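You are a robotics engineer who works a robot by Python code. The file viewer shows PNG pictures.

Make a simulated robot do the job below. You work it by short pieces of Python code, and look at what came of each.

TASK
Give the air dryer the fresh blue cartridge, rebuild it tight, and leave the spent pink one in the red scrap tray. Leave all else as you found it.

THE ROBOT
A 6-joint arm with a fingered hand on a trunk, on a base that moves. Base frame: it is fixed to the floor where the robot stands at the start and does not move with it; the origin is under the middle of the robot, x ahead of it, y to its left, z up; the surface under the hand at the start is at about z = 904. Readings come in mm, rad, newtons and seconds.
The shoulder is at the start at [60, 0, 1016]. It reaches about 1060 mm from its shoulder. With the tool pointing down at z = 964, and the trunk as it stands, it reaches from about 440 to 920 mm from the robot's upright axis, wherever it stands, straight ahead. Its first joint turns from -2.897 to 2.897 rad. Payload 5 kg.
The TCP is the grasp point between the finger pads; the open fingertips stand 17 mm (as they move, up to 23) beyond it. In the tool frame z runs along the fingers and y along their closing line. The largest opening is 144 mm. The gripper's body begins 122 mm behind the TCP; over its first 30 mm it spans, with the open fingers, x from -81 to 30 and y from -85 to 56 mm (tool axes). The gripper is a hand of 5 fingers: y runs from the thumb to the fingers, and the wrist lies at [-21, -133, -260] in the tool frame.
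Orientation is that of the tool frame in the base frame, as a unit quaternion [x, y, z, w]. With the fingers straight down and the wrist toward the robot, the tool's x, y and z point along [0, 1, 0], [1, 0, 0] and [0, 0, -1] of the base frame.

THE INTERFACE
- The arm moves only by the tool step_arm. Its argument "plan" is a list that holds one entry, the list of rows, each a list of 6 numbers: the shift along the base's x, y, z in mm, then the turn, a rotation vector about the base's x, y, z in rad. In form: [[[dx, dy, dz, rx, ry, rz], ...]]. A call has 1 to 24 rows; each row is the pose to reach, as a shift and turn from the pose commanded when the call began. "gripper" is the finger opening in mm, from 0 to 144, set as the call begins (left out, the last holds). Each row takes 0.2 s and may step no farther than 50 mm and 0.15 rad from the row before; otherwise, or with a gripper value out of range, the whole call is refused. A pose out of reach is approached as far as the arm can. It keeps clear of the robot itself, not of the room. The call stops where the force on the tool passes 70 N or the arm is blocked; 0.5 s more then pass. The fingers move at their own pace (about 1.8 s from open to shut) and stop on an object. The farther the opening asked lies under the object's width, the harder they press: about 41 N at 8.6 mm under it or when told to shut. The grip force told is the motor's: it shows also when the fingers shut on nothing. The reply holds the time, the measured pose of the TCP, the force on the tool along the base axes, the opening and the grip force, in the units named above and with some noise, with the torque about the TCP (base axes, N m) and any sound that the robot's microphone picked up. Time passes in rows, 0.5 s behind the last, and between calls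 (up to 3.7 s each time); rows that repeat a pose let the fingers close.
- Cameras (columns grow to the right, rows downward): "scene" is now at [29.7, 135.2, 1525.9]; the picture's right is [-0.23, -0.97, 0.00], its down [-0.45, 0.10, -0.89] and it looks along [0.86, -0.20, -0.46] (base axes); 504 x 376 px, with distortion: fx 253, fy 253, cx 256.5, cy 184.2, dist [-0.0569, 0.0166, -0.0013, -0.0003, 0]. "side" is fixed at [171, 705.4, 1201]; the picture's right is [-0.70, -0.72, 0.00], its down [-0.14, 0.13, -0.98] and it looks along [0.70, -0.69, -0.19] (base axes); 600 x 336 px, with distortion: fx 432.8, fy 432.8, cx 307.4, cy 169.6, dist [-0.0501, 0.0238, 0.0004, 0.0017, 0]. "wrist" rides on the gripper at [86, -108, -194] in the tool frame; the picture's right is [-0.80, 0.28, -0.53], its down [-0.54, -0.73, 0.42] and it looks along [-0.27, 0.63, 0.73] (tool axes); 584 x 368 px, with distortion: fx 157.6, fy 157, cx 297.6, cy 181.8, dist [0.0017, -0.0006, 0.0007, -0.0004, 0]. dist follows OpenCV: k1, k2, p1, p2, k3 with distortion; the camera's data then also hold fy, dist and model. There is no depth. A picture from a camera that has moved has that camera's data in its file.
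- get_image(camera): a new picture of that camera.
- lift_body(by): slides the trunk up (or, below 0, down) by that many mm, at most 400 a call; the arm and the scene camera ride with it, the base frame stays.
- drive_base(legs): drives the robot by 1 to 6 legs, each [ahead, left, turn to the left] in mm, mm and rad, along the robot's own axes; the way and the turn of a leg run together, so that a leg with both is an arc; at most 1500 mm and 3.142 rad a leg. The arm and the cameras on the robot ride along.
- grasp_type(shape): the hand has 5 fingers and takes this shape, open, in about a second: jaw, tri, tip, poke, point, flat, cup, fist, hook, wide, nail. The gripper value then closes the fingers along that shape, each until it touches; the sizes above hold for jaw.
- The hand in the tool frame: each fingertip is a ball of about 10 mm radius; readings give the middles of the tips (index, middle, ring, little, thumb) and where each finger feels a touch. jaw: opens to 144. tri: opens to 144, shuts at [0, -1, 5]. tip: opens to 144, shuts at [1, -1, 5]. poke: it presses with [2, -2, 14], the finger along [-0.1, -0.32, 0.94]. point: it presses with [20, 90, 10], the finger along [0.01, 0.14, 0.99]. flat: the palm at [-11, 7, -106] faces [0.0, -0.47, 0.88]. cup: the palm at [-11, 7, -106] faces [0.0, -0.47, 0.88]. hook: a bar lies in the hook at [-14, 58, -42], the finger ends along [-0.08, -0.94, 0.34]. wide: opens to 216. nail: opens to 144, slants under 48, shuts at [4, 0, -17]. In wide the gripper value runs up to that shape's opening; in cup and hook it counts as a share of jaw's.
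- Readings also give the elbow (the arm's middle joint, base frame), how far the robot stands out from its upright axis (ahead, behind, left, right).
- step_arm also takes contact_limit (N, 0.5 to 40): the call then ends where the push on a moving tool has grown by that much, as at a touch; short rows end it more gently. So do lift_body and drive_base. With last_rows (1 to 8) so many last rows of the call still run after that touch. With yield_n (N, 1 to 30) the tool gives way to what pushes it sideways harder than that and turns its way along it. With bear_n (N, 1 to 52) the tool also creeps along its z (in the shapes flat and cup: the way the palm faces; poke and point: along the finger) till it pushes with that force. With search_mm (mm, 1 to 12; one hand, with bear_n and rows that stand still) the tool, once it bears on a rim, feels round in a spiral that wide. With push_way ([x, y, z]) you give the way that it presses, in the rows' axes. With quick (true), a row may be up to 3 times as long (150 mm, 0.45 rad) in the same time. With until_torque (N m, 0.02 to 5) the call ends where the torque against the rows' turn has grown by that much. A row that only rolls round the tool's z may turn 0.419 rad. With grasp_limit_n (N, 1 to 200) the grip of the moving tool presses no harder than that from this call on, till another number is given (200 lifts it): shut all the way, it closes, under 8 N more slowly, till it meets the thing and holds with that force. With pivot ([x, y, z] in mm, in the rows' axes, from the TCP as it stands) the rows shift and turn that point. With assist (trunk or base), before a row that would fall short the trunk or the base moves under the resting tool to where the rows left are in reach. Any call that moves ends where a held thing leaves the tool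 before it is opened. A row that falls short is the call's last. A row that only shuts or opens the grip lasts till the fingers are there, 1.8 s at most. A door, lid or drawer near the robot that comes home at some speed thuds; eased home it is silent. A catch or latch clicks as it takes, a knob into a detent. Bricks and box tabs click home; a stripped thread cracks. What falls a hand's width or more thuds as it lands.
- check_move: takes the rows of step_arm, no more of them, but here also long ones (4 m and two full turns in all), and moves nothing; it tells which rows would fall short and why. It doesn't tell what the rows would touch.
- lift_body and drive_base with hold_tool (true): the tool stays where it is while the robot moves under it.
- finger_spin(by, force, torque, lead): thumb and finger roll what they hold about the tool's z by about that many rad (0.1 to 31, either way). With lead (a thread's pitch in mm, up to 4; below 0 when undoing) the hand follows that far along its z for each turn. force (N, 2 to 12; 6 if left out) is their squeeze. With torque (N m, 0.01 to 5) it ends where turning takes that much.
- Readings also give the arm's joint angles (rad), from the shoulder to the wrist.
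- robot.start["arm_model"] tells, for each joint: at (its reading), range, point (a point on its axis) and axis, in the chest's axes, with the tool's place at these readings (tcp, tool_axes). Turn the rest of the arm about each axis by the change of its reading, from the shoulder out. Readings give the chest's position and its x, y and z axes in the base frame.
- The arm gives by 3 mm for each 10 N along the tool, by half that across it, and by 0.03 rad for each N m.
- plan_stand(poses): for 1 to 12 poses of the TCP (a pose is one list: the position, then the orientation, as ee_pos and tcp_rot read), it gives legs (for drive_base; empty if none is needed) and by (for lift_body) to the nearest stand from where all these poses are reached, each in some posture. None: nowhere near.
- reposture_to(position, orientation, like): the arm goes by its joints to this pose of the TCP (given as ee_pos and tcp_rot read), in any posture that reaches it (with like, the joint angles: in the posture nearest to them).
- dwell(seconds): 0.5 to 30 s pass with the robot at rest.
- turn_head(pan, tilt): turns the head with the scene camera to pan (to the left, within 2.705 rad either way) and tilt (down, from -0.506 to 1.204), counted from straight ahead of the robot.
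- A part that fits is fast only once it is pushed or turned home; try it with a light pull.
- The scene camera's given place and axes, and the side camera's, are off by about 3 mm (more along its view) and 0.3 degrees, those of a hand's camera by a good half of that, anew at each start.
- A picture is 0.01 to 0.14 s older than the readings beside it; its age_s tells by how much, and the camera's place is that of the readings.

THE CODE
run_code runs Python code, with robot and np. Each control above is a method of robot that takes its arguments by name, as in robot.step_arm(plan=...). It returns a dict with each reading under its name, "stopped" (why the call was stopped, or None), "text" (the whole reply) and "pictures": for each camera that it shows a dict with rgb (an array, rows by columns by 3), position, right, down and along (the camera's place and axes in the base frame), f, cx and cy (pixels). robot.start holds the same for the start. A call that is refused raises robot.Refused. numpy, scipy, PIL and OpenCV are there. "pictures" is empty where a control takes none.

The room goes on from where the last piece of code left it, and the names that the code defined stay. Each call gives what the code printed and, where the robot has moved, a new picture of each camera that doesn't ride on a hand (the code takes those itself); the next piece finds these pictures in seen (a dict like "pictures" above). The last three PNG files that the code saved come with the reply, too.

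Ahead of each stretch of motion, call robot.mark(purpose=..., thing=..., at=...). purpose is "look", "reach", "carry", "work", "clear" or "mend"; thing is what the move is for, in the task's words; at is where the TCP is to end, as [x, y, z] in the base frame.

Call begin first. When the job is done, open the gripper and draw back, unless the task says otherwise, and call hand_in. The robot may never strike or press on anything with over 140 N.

Request:
begin()

```text
The code runs in /workdir/runs/start0.
t: 0.0
ee_pos: [535.1, -118.5, 1120.0]
tcp_rot: [0.707, 0.707, 0.0, 0.0]
ft_force: [0.3, 0.2, -0.2]
ft_torque: [0.0, 0.01, 0.01]
width: 143.8
finger_force: 0.1
shape: jaw
fingertips: [[8.9, 80.7, 4.9], [-15.8, 83.0, 5.7], [-39.6, 82.5, 0.1], [-61.1, 79.9, -25.5], [-0.7, -83.5, 3.2]]
joint angles: [0.389, -0.229, 0.0, 1.866, 0.002, 1.073, -0.785]
elbow: [22.2, 13.3, 1367.5]
trunk travel left (down, up): [-425.0, 165.0]
robot x, y, heading: [-1.2, -0.2, 0.0]
stands out: [644.0, 319.0, 319.0, 319.0]
chest position: [-0.5, 0.8, 1016.4]
chest axes: [[1.0, 0.0, -0.0004], [0.0, 1.0, -0.0001], [0.0004, 0.0001, 1.0]]
head pan, tilt: [-0.23, 0.476]
at 0 s; pictures: scene, side
```

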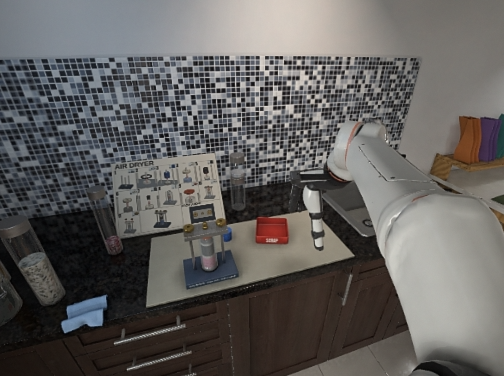

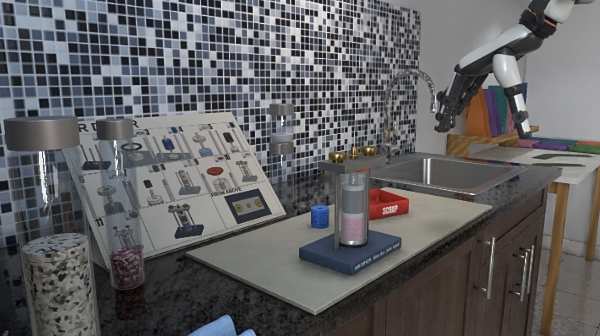

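```python
from PIL import Image
import cv2, os, json
print(robot.start.keys())
print(robot.start['arm_model'])
def save(img, name, scale=1, box=None):
    im = Image.fromarray(img)
    if box: im = im.crop(box)
    if scale!=1: im = im.resize((int(im.width*scale), int(im.height*scale)), Image.LANCZOS)
    im.save(name)
P = robot.start['pictures']
for k,v in P.items():
    print(k, {a:(b if a!='rgb' else b.shape) for a,b in v.items()})
save(P['scene']['rgb'],'scene_z.png',6,(100,140,310,310))
save(P['side']['rgb'],'side_z.png',4,(60,90,430,320))
w = robot.get_image(camera='wrist')
print(w.keys())
W = w['pictures']['wrist']
print({a:(b if a!='rgb' else b.shape) for a,b in W.items()})
save(W['rgb'],'wrist.png',2)
```

```text
dict_keys(['stopped', 'text', 't', 'ee_pos', 'tcp_rot', 'ft_force', 'ft_torque', 'width', 'finger_force', 'shape', 'fingertips', 'joint angles', 'elbow', 'trunk travel left (down, up)', 'robot x, y, heading', 'stands out', 'chest position', 'chest axes', 'head pan, tilt', 'pictures', 'arm_model'])
{'at': [0.38921, -0.22951, 0.0, 1.86593, 0.00244, 1.0732, -0.78627], 'range': [[-2.86234, 2.86234], [-1.46608, 2.05949], [0.0, 0.0], [0.03491, 2.56563], [-2.86234, 2.86234], [-2.86234, 2.86234], [-3.00197, 3.00197]], 'point': [[59.6, -0.1, -171.4], [59.6, -0.1, 0.3], [37.2, 9.0, 103.6], [20.2, 15.9, 353.6], [143.8, -34.8, 384.1], [401.4, -140.5, 365.9], [443.5, -140.5, 310.0]], 'axis': [[0.0004, 0.0001, -1.0], [0.3795, 0.9252, 0.0003], [0.0, 0.0, 0.0], [0.3795, 0.9252, 0.0003], [0.9232, -0.3787, -0.0652], [0.7905, 0.6117, -0.0303], [0.6022, 0.0, -0.7984]], 'slides': [False, False, False, False, False, False, False], 'tcp': [534.8, -119.2, 105.8], 'tool_axes': [[0.0001, 1.0, 0.0], [1.0, -0.0001, 0.0005], [0.0005, 0.0, -1.0]]}
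scene {'position': array([  29.7,  135.2, 1525.9]), 'right': array([-2.279e-01, -9.737e-01,  2.000e-04]), 'down': array([-0.4476,  0.1045, -0.8881]), 'along': array([ 0.8647, -0.2025, -0.4596]), 'f': 253.0, 'cx': 256.5, 'cy': 184.2, 'fy': 253.0, 'dist': array([-0.0569,  0.0166, -0.0013, -0.0003,  0.    ]), 'model': 'radial', 'age_s': 0.029, 'rgb': (376, 504, 3)}
wrist {'position': array([ 427.3,  -33.1, 1314.7]), 'right': array([ 0.2825, -0.7968,  0.5341]), 'down': array([-0.7274, -0.5409, -0.4223]), 'along': array([ 0.6254, -0.2691, -0.7324]), 'f': 157.6, 'cx': 297.6, 'cy': 181.8, 'fy': 157.0, 'dist': array([ 0.0017, -0.0006,  0.0007, -0.0004,  0.    ]), 'model': 'radial', 'age_s': 0.017, 'rgb': (368, 584, 3)}
side {'position': array([ 171. ,  705.4, 1201. ]), 'right': array([-0.6986, -0.7155,  0.    ]), 'down': array([-0.1378,  0.1345, -0.9813]), 'along': array([ 0.7021, -0.6855, -0.1926]), 'f': 432.8, 'cx': 307.4, 'cy': 169.6, 'fy': 432.8, 'dist': array([-0.0501,  0.0238,  0.0004,  0.0017,  0.    ]), 'model': 'radial', 'age_s': 0.032, 'rgb': (336, 600, 3)}
dict_keys(['stopped', 'text', 'taken', 'pictures'])
{'position': array([ 427.3,  -33.1, 1314.7]), 'right': array([ 0.2825, -0.7968,  0.5341]), 'down': array([-0.7274, -0.5409, -0.4223]), 'along': array([ 0.6254, -0.2691, -0.7324]), 'f': 157.6, 'cx': 297.6, 'cy': 181.8, 'fy': 157.0, 'dist': array([ 0.0017, -0.0006,  0.0007, -0.0004,  0.    ]), 'model': 'radial', 'age_s': 0.017, 'rgb': (368, 584, 3)}
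at 0 s; pictures: scene_z.png, side_z.png, wrist.png
```

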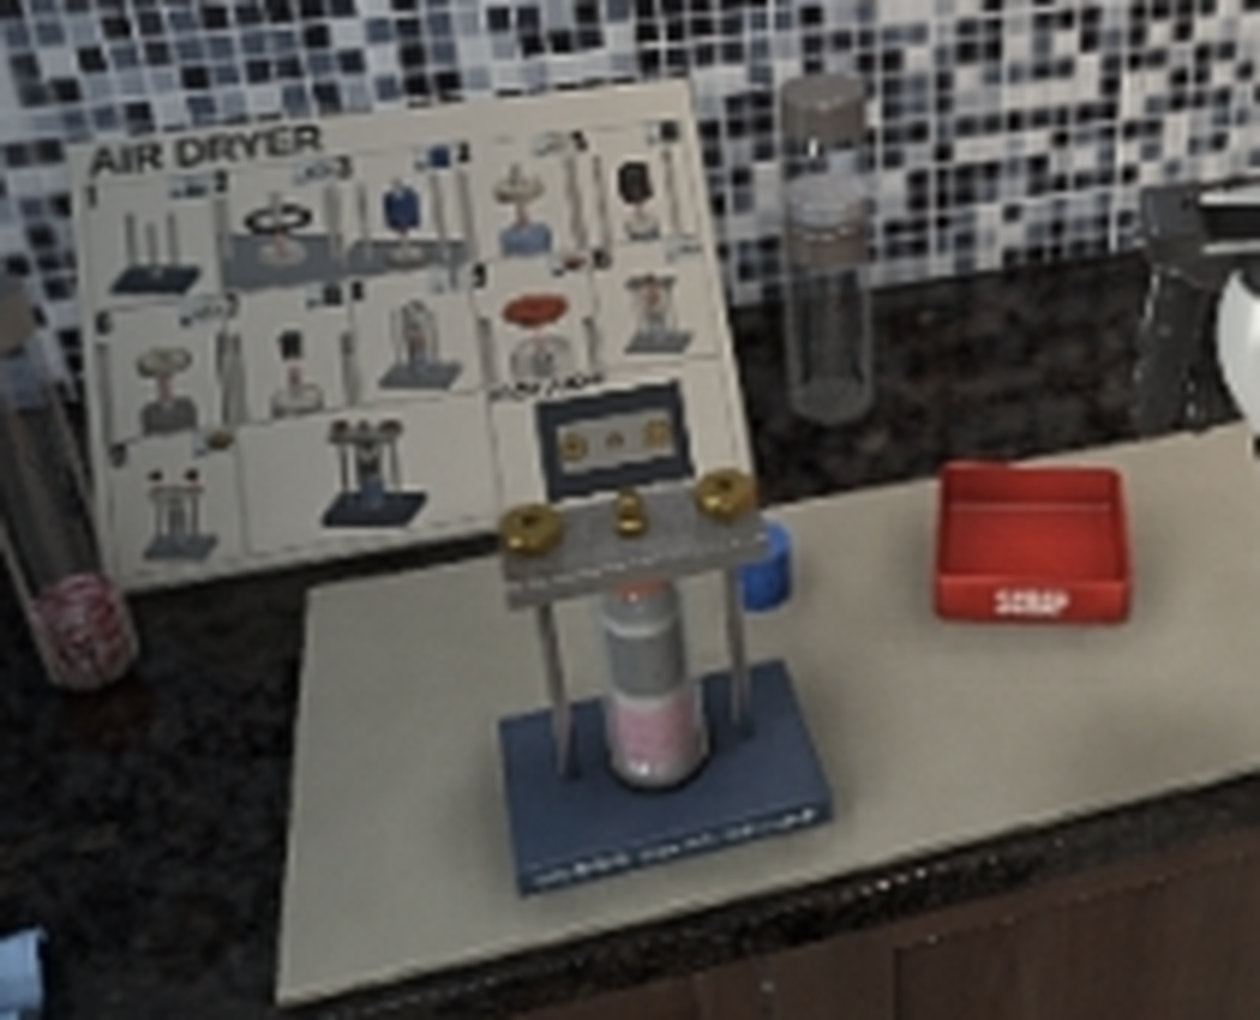

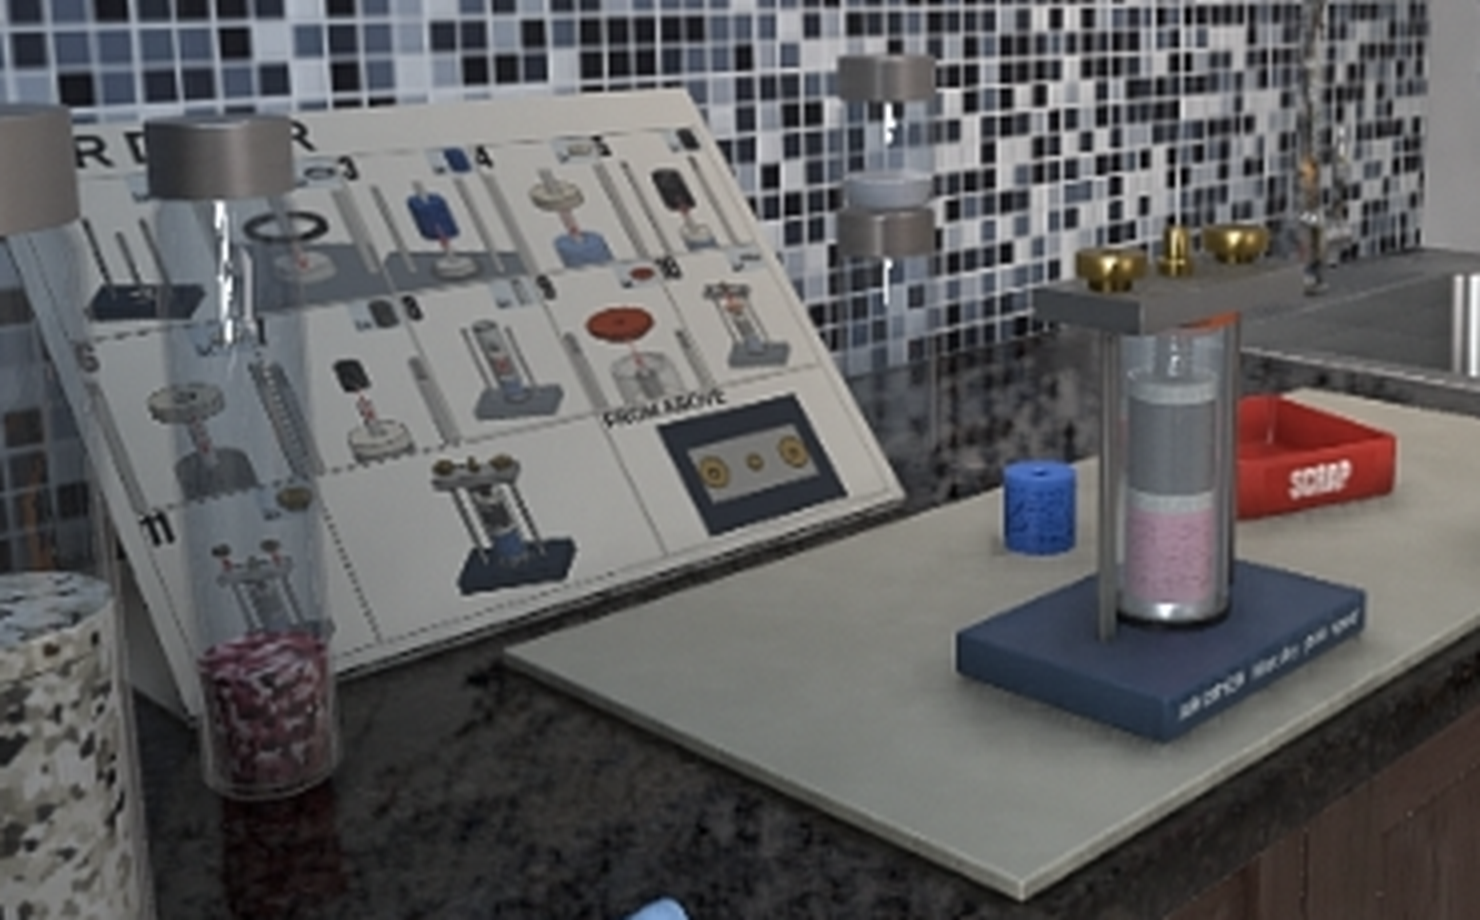

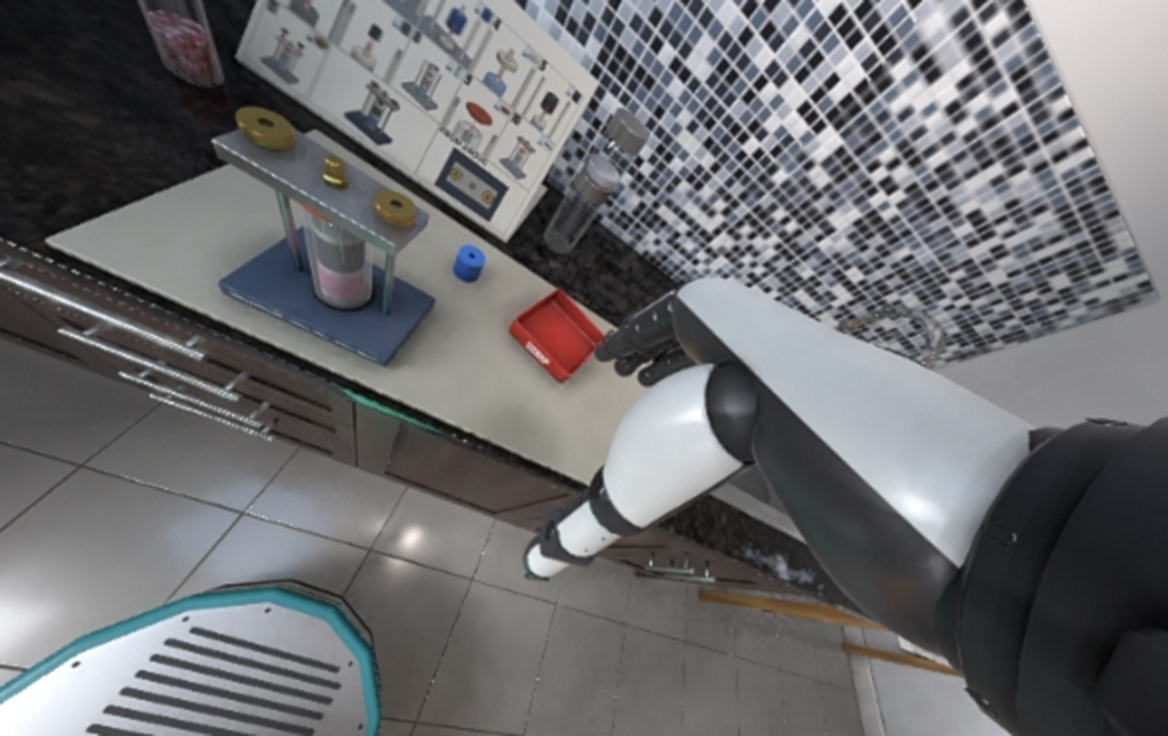

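```python
def grab(cam, n=8):
    ims=[]; 
    for i in range(n):
        p = robot.get_image(camera=cam)['pictures'][cam]
        ims.append(p['rgb'].astype(np.float32))
    q = dict(p); q['rgb']=np.clip(np.mean(ims,0),0,255).round().astype(np.uint8); q['f32']=np.mean(ims,0)
    q['std']=np.std(ims,0).mean()
    return q
S0=grab('scene',12); D0=grab('side',12); W0=grab('wrist',12)
print(S0['std'],D0['std'],W0['std'])
def zoom(p,name,box,scale,sharp=0,grid=0, gamma=1):
    a = p['f32'] if 'f32' in p else p['rgb'].astype(np.float32)
    x0,y0,x1,y1=box
    c = a[y0:y1,x0:x1]
    c = cv2.resize(c,None,fx=scale,fy=scale,interpolation=cv2.INTER_CUBIC)
    if sharp:
        b=cv2.GaussianBlur(c,(0,0),scale*1.0); c=c+sharp*(c-b)
    c=np.clip(c,0,255)
    if gamma!=1: c=255*(c/255)**gamma
    c=np.ascontiguousarray(c.astype(np.uint8))
    if grid:
        for x in range((x0//grid+1)*grid,x1,grid):
            X=int((x-x0+0.5)*scale); cv2.line(c,(X,0),(X,8),(255,255,0),1); cv2.putText(c,str(x),(X-12,20),0,0.4,(255,255,0),1)
        for y in range((y0//grid+1)*grid,y1,grid):
            Y=int((y-y0+0.5)*scale); cv2.line(c,(0,Y),(8,Y),(255,255,0),1); cv2.putText(c,str(y),(10,Y+4),0,0.4,(255,255,0),1)
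    Image.fromarray(c).save(name)
    return c
zoom(D0,'a.png',(60,105,295,275),6,1.0,gamma=0.8)
zoom(D0,'b.png',(290,135,420,285),8,0.8,grid=10,gamma=0.8)
zoom(W0,'c.png',(95,0,305,190),6,0.8,grid=10,gamma=0.8)
```

```text
0.71667284 0.71695435 4.7135186
at 0 s; pictures: a.png, b.png, c.png
```

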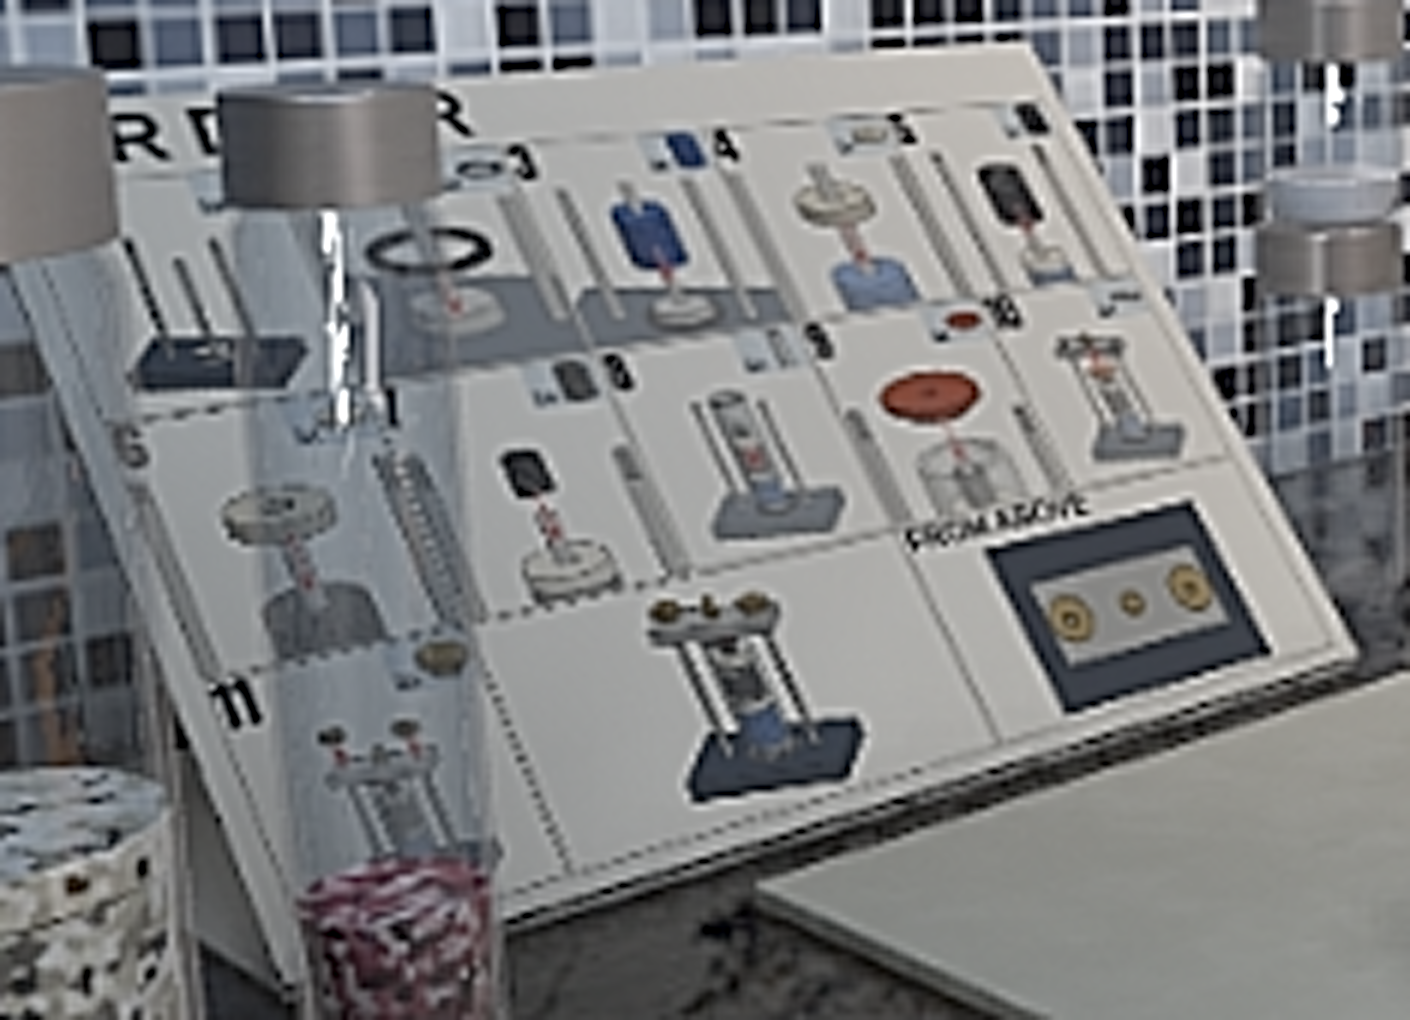

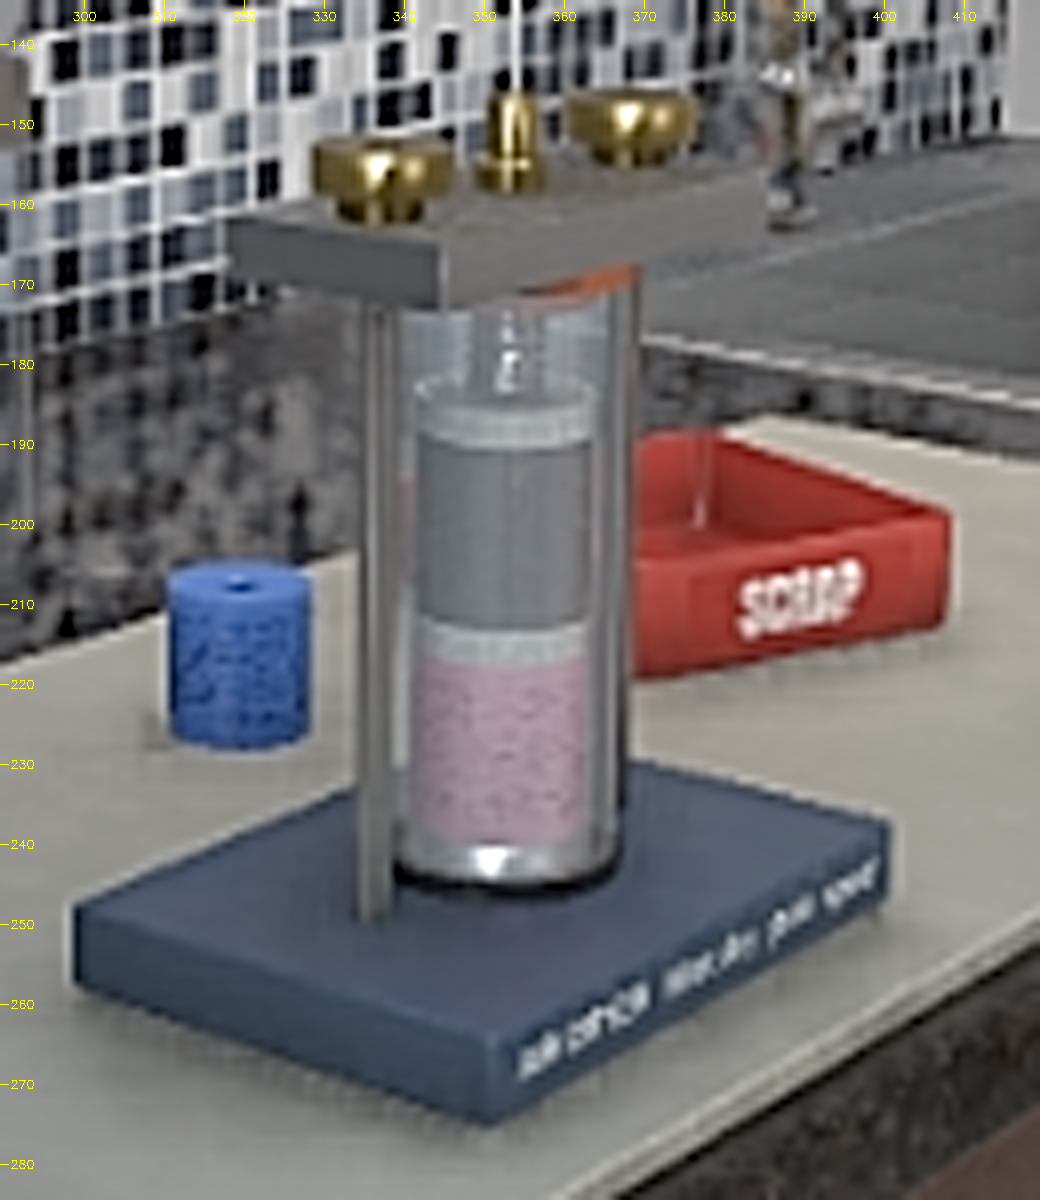

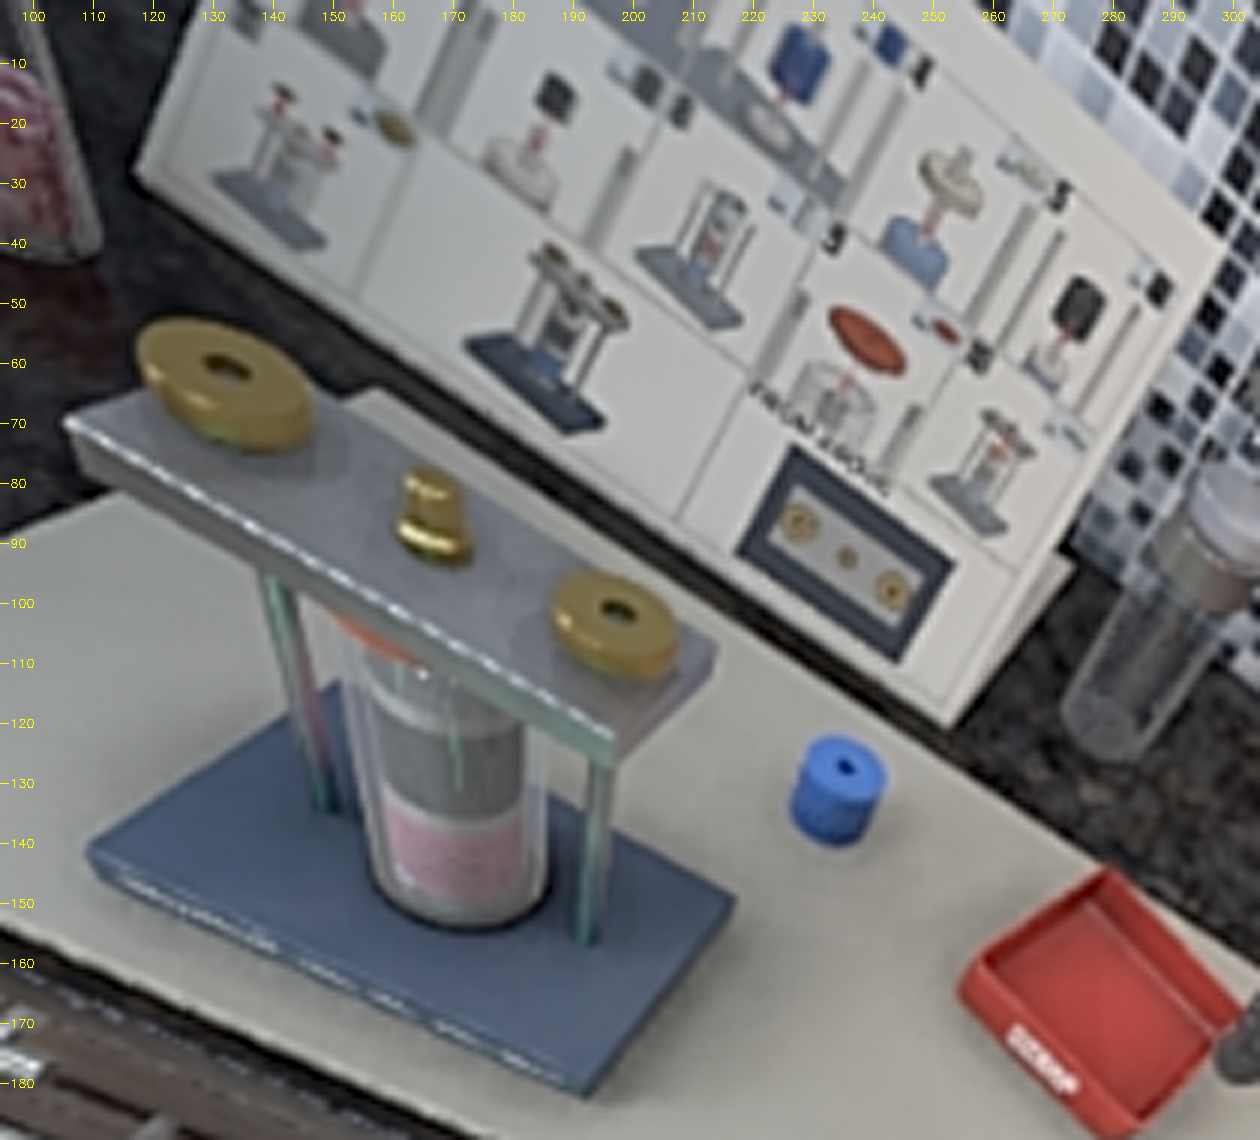

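```python
zoom(S0,'a.png',(172,205,252,297),12,0.6,grid=10,gamma=0.8)
zoom(D0,'b.png',(310,138,395,205),14,0.6,grid=5,gamma=0.8)
zoom(W0,'c.png',(100,45,225,190),8,0.6,grid=5,gamma=0.8)
def proj(p,X):
    X=np.atleast_2d(np.array(X,float))-p['position']
    x=X@p['right']; y=X@p['down']; z=X@p['along']
    x=x/z;y=y/z; k1,k2,p1,p2,k3=p['dist']; r2=x*x+y*y
    f=1+k1*r2+k2*r2*r2+k3*r2**3
    xd=x*f+2*p1*x*y+p2*(r2+2*x*x); yd=y*f+p1*(r2+2*y*y)+2*p2*x*y
    return np.stack([p['f']*xd+p['cx'],p['fy']*yd+p['cy']],1)
def ray(p,uv):
    K=np.array([[p['f'],0,p['cx']],[0,p['fy'],p['cy']],[0,0,1]])
    n=cv2.undistortPointsIter(np.array([[uv]],float),K,np.array(p['dist'],float),None,None,(cv2.TERM_CRITERIA_COUNT|cv2.TERM_CRITERIA_EPS,50,1e-9))[0,0]
    d=p['right']*n[0]+p['down']*n[1]+p['along']
    return d/np.linalg.norm(d)
def onz(p,uv,z):
    d=ray(p,uv); return p['position']+d*(z-p['position'][2])/d[2]
def tri(obs):
    A=np.zeros((3,3));b=np.zeros(3)
    for p,uv in obs:
        d=ray(p,uv);M=np.eye(3)-np.outer(d,d);A+=M;b+=M@p['position']
    X=np.linalg.solve(A,b)
    return X,[np.round(proj(p,X)[0]-uv,2) for p,uv in obs]
np.set_printoptions(precision=2,suppress=True,linewidth=150)
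```

```text
at 0 s; pictures: a.png, b.png, c.png
```

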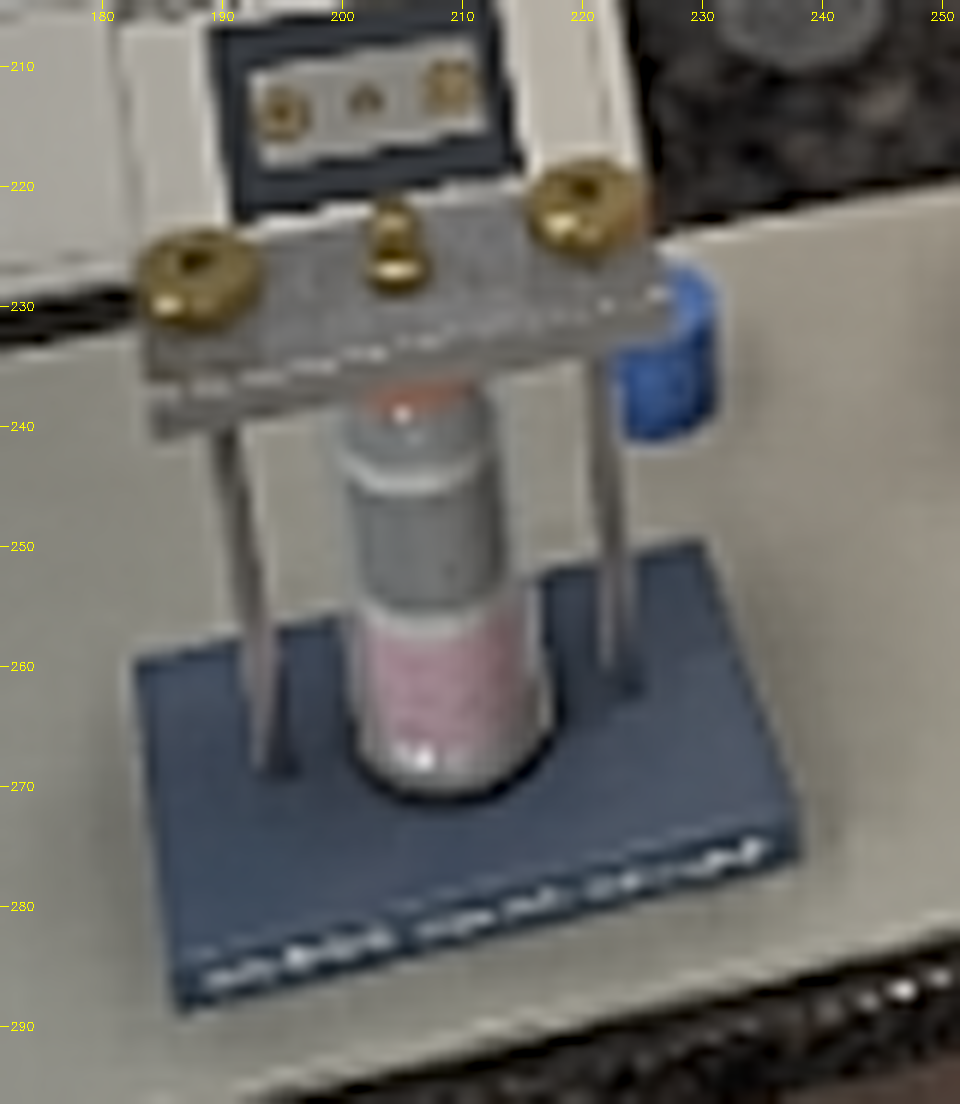

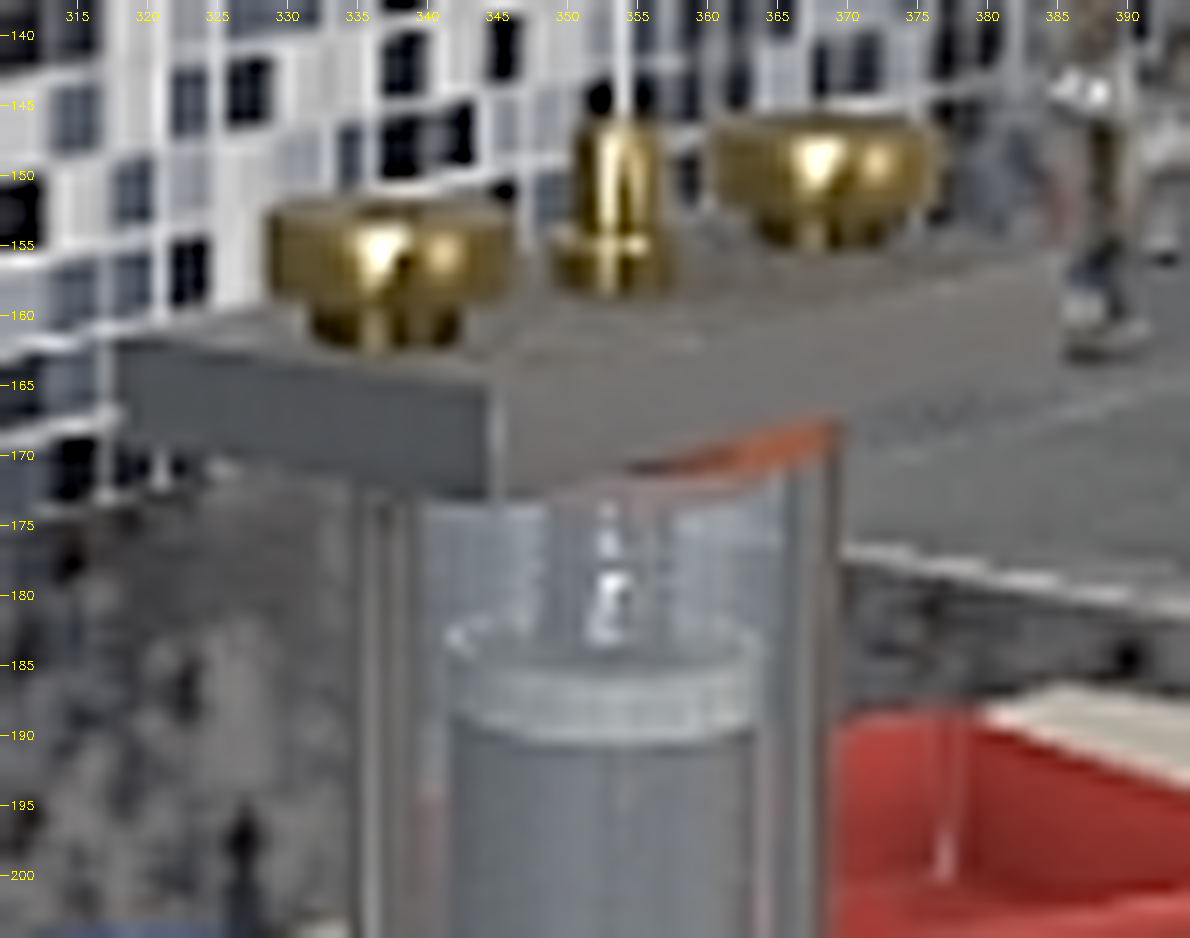

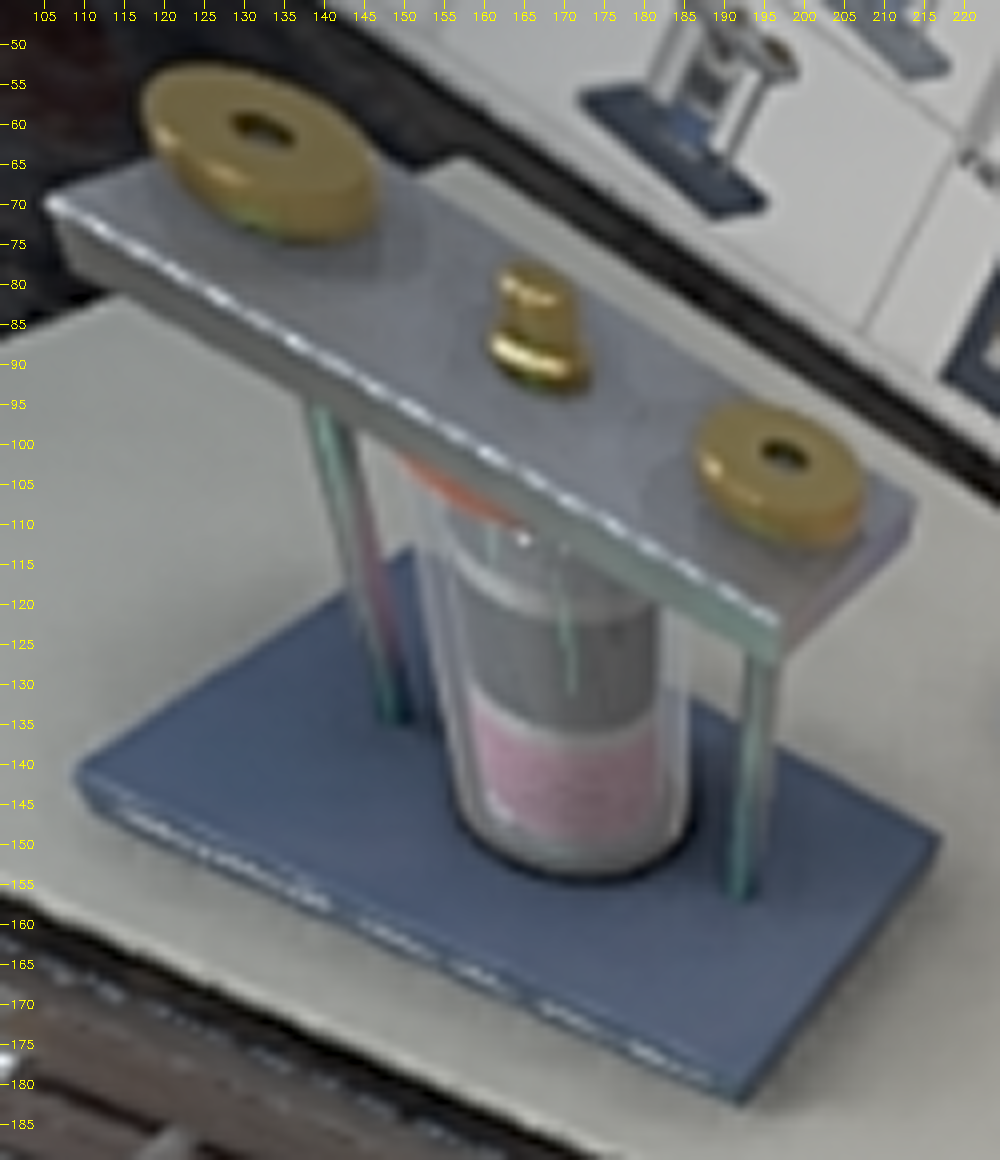

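```python
pts={
'nutL':[(S0,(187.75,226.33)),(D0,(337.4,152.3)),(W0,(132.4,60.75))],
'nutR':[(S0,(220.33,220.25)),(D0,(368.5,146.2)),(W0,(197.6,101.25))],
'nip':[(S0,(204.4,222.25)),(D0,(353.6,146.1)),(W0,(166.4,79.5))],
'pFL':[(S0,(183.6,237.7)),(D0,(345,164.1)),(W0,(105.5,69.9))],
'pFR':[(S0,(227.5,228.8)),(D0,(385.4,155.7)),(W0,(197,122.6))],
'bBL':[(S0,(182.6,259.6)),(D0,(298.75,247.75)),(W0,(151,112.9))],
'bFL':[(S0,(185.5,284.9)),(D0,(350.75,264.5)),(W0,(108.6,141.4))],
'bFR':[(S0,(238.3,272.4)),(D0,(400.9,237.25)),(W0,(192.6,181.6))],
'bBR':[(S0,(230.2,249.5)),(W0,(217.5,149.25))],
'bFLb':[(S0,(186.25,289.2)),(D0,(350.5,275.5))],
'blue':[(D0,(319.5,207.3)),(W0,(235.6,127.3))],
}
for k,v in pts.items():
    print(k,*tri(v))
zoom(S0,'a.png',(140,200,365,315),6,0.6,grid=10,gamma=0.8)
zoom(W0,'b.png',(215,110,320,200),10,0.6,grid=5,gamma=0.8)
zoom(D0,'c.png',(170,170,510,325),4,0.6,grid=10,gamma=0.8)
```

```text
nutL [ 630.18  191.26 1095.16] [array([0.5 , 0.46]), array([-0.69, -0.48]), array([-0.57, -0.59])]
nutR [ 638.45   99.34 1095.36] [array([0.32, 0.55]), array([-0.47, -0.52]), array([-0.06, -0.42])]
nip [ 633.93  145.22 1099.86] [array([0.18, 0.26]), array([-0.22, -0.19]), array([-0.08, -0.34])]
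pFL [ 601.73  204.24 1080.31] [array([0.47, 0.27]), array([-0.3 ,  0.11]), array([-0.79, -1.11])]
pFR [ 613.95   82.11 1079.26] [array([0.47, 0.71]), array([-0.49, -0.52]), array([-0.13, -0.79])]
bBL [680.48 229.55 929.4 ] [array([0.3 , 0.58]), array([-0.4 , -0.48]), array([-0.04, -0.49])]
bFL [573.39 219.52 928.99] [array([0.28, 0.6 ]), array([-0.3 , -0.43]), array([-0.02, -0.58])]
bFR [585.93  61.25 929.25] [array([0.31, 0.78]), array([ 0.57, -0.1 ]), array([ 0.31, -1.36])]
bBR [692.4   71.17 932.56] [array([0.26, 0.24]), array([-0.08, -0.46])]
bFLb [573.5  220.15 911.24] [array([0.14, 0.46]), array([-0.59, -0.66])]
blue [781.13  73.97 947.79] [array([0.05, 0.09]), array([ 0.01, -0.07])]
at 0 s; pictures: a.png, b.png, c.png
```

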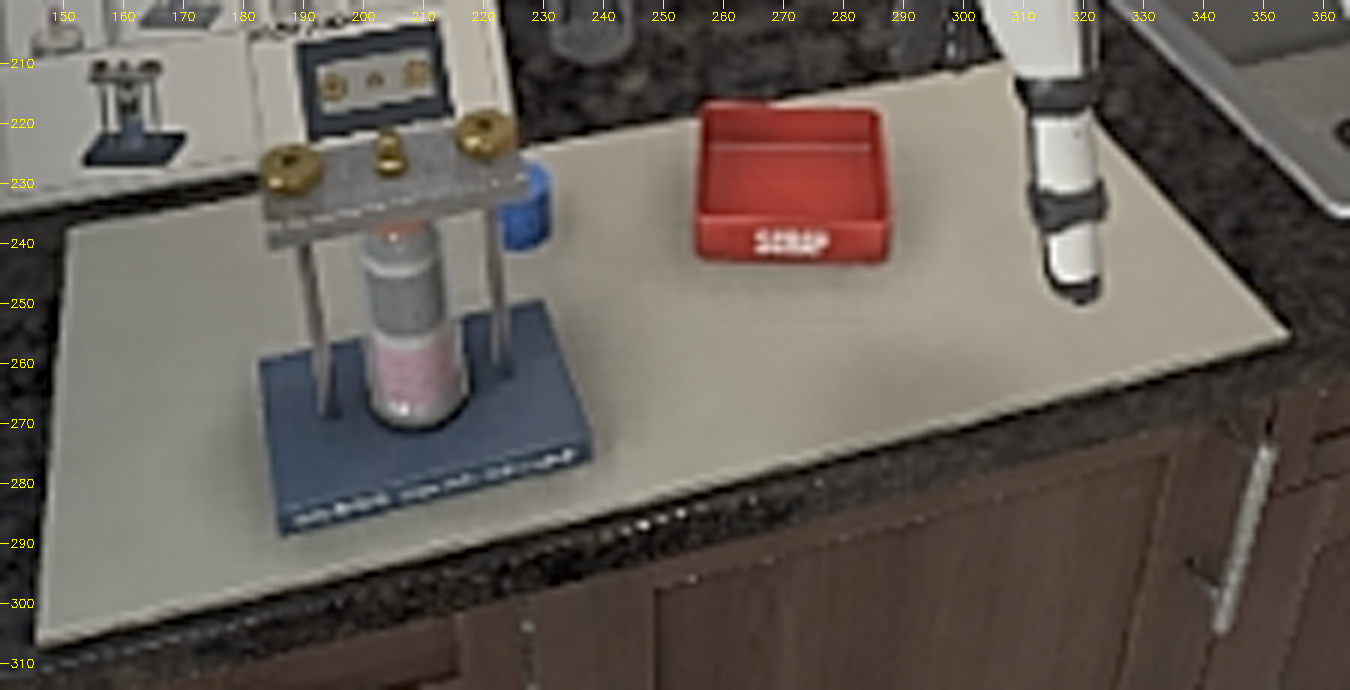

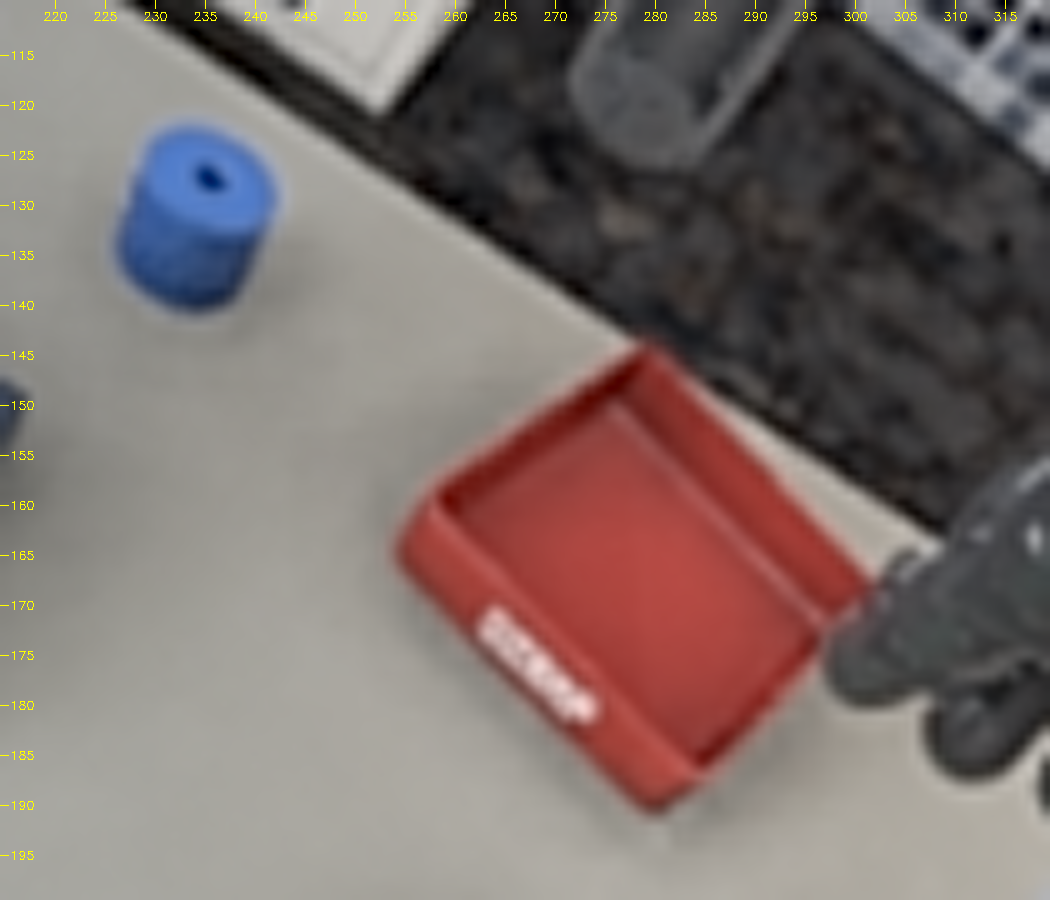

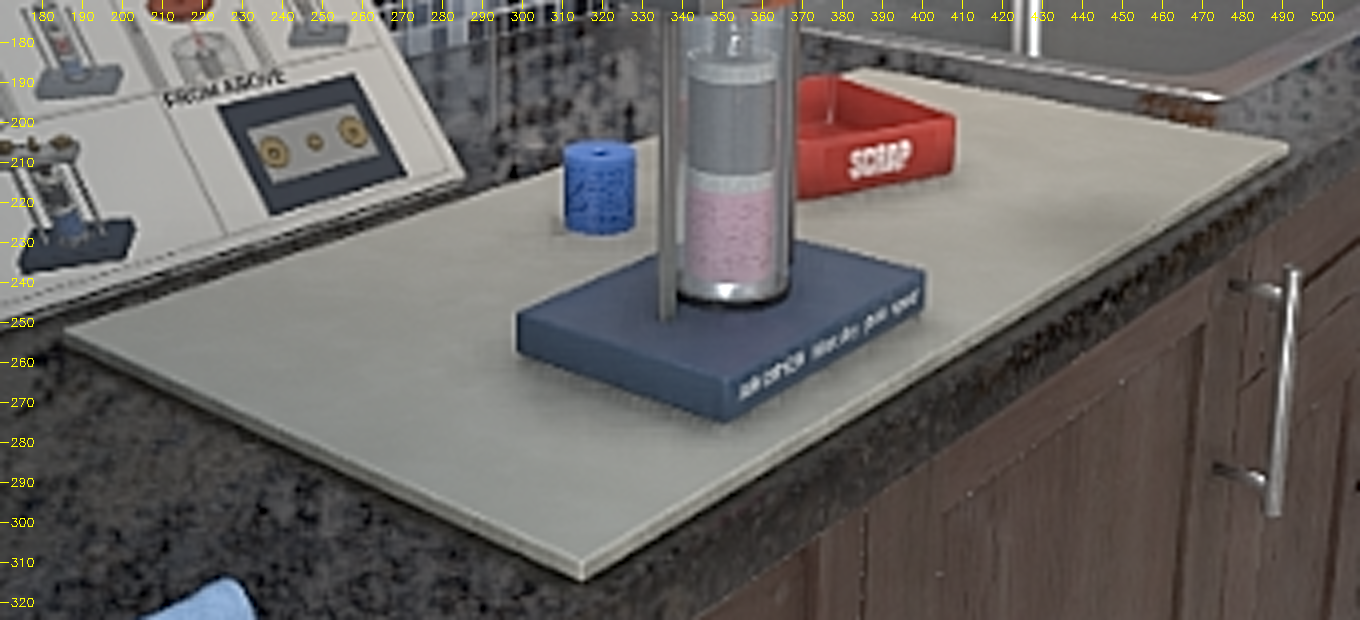

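```python
C=np.array([633.7,145.3])
def hz(p,uv,c,r=0):
    # height at which the ray passes the front of a cylinder of radius r at c
    d=ray(p,uv); o=p['position']; dh=np.linalg.norm(d[:2]); L=np.linalg.norm(c-o[:2])-r
    return o[2]+d[2]/dh*L
def wid(p,u0,u1,v,c,z):
    a=ray(p,(u0,v));b=ray(p,(u1,v)); a2=a[:2]/np.linalg.norm(a[:2]); b2=b[:2]/np.linalg.norm(b[:2])
    ang=np.arccos(a2@b2); return 2*np.linalg.norm(c-p['position'][:2])*np.sin(ang/2)
for n,v,r in [('gasket bottom',173,24),('disc2 top',185.2,18),('disc2 bot',190.3,18),('dark bot',212.8,18),('pink top',217.5,18),('pink bot',240.3,18),('glass bot',244.7,24),('oring bot',246.8,24)]:
    print(n,hz(D0,(352.5,v),C,r))
print('cart d',wid(D0,341.5,363.3,200,C,1000),'glass',wid(D0,338.5,367,240,C,1000),'spring',wid(D0,348.3,357.7,178,C,0))
cl=np.array([630.2,191.3])
print('nut d',wid(D0,328.3,346.4,155,cl,0),'neck',wid(D0,331.4,342.6,161,cl,0),'rod',wid(D0,334.2,338.8,230,cl,0))
for v,r in [(153,14),(159.3,14),(162.3,9)]: print('nut',hz(D0,(337.4,v),cl,r))
print('nipple',wid(D0,350.5,356.8,150,C,0),wid(D0,348.7,357.7,157,C,0),hz(D0,(353.5,146),C),hz(D0,(353.5,154.5),C,7),hz(D0,(353.5,158.6),C,7))
pf=np.array([601.7,204.2]); print('plate',hz(D0,(345,164.1),pf),hz(D0,(345,173.2),pf))
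cb=np.array([781.1,74]); print('blue',wid(D0,310.3,328.4,215,cb,0),hz(D0,(319.5,209.7),cb,18),hz(D0,(319.5,228),cb,18), 'hole',wid(D0,317.3,321.6,207,cb,0))
print(tri([(S0,(150.8,237.3)),(D0,(185.5,252))]))
print(tri([(S0,(145.3,306.3)),(D0,(315.2,310.3))]))
print(tri([(S0,(354.6,255)),(D0,(492,205.5))]))
for uv in [(150.8,237.3),(145.3,306.3),(354.6,255),(315,209)]: print(onz(S0,uv,909))
print('tray',tri([(S0,(256.3,216.3)),(W0,(279.3,143.8))]),tri([(S0,(255.5,235.3)),(W0,(257.7,159.5))]),tri([(S0,(287.5,236.3)),(W0,(284.7,187)),(D0,(408,198.3))]))
print(onz(S0,(286,217.5),940))
print(onz(W0,(213.9,107),1080),onz(D0,(317.5,161.6),1080))
print('board',tri([(S0,(225.8,222.5)),(D0,(286,213.5)),(W0,(252.5,120.5))]),tri([(S0,(214.5,153.3)),(D0,(231,112.3))]))
```

```text
gasket bottom 1058.1802973391002
disc2 top 1036.161807711827
disc2 bot 1027.398073461406
dark bot 988.227172506771
pink top 979.9368850912138
pink bot 939.163745856076
glass bot 933.4705996074202
oring bot 929.6823701096732
cart d 37.399022003973 glass 49.817478880174676 spring 15.964830870375247
nut d 29.039621284513128 neck 18.02075783573679 rod 7.645140923171922
nut 1095.4115902545675
nut 1085.3496382022822
nut 1079.6468426978915
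nipple 10.5667239289871 15.143545978054163 1099.7124832603304 1086.3455975239874 1079.3898085460057
plate 1080.4631874125362 1066.103896178803
blue 38.17834884565502 947.9961260533804 908.4385073059906 hole 9.036790204291508
(array([847.85, 353.4 , 909.36]), [array([0.34, 0.72]), array([-1.01, -1.36])])
(array([540.11, 331.83, 908.73]), [array([0.11, 0.45]), array([-0.62, -0.73])])
(array([ 591.17, -347.27,  907.3 ]), [array([0.19, 0.37]), array([-0.41, -0.34])])
[853.16 355.37 909.  ]
[541.5  332.25 909.  ]
[ 591.39 -346.38  909.  ]
[ 895.46 -336.49  909.  ]
tray (array([832.48, -54.77, 953.71]), [array([0.68, 0.63]), array([-0.09, -1.13])]) (array([728.99, -27.02, 946.65]), [array([0.57, 0.38]), array([-0.21, -0.84])]) (array([ 700.44, -136.75,  943.95]), [array([0.22, 0.43]), array([ 0.07, -0.54]), array([ 0.1 , -0.13])])
[ 821.05 -172.1   940.  ]
[ 664.19   85.46 1080.  ] [ 648.41  216.66 1080.  ]
board (array([897.48,  63.86, 904.62]), [array([-0.16, -0.85]), array([0.58, 0.96]), array([-0.25,  0.19])]) (array([1094.75,   75.3 , 1134.08]), [array([0.15, 0.26]), array([-0.31, -0.45])])
at 0 s; pictures: none, as the robot has not moved
```

```python
robot.mark(purpose="reach", thing="right thumb nut of the air dryer", at=[638.4,99.3,1096])
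r=robot.grasp_type(shape='tip')
print(r['text'])
S1=grab('scene',3); D1=grab('side',3); W1=grab('wrist',6)
zoom(D1,'a.png',(420,0,600,150),7,0.6,grid=10,gamma=0.7)
zoom(S1,'b.png',(270,110,400,265),7,0.6,grid=10,gamma=0.7)
zoom(W1,'c.png',(230,100,584,368),3.5,0.6,grid=20,gamma=0.7)
```

```text
t: 0.9
ee_pos: [535.0, -118.5, 1120.1]
tcp_rot: [0.708, 0.707, -0.001, 0.001]
ft_force: [-1.1, 0.2, 1.3]
ft_torque: [-0.01, 0.0, 0.02]
width: 140.0
finger_force: 0.1
shape: tip
fingertips: [[0.8, 75.5, 5.8], [-13.8, -5.4, -60.6], [-37.1, -10.5, -74.5], [-52.9, -13.3, -80.7], [-0.7, -83.5, 3.2]]
joint angles: [0.389, -0.23, 0.0, 1.866, 0.002, 1.072, -0.784]
elbow: [22.2, 13.3, 1367.5]
trunk travel left (down, up): [-425.0, 165.0]
robot x, y, heading: [-1.2, -0.2, 0.0]
stands out: [625.0, 319.0, 319.0, 319.0]
chest position: [-0.5, 0.8, 1016.4]
chest axes: [[1.0, 0.0, -0.0003], [0.0, 1.0, -0.0001], [0.0003, 0.0001, 1.0]]
head pan, tilt: [-0.23, 0.476]
at 1 s; pictures: scene, side, a.png, b.png, c.png
```

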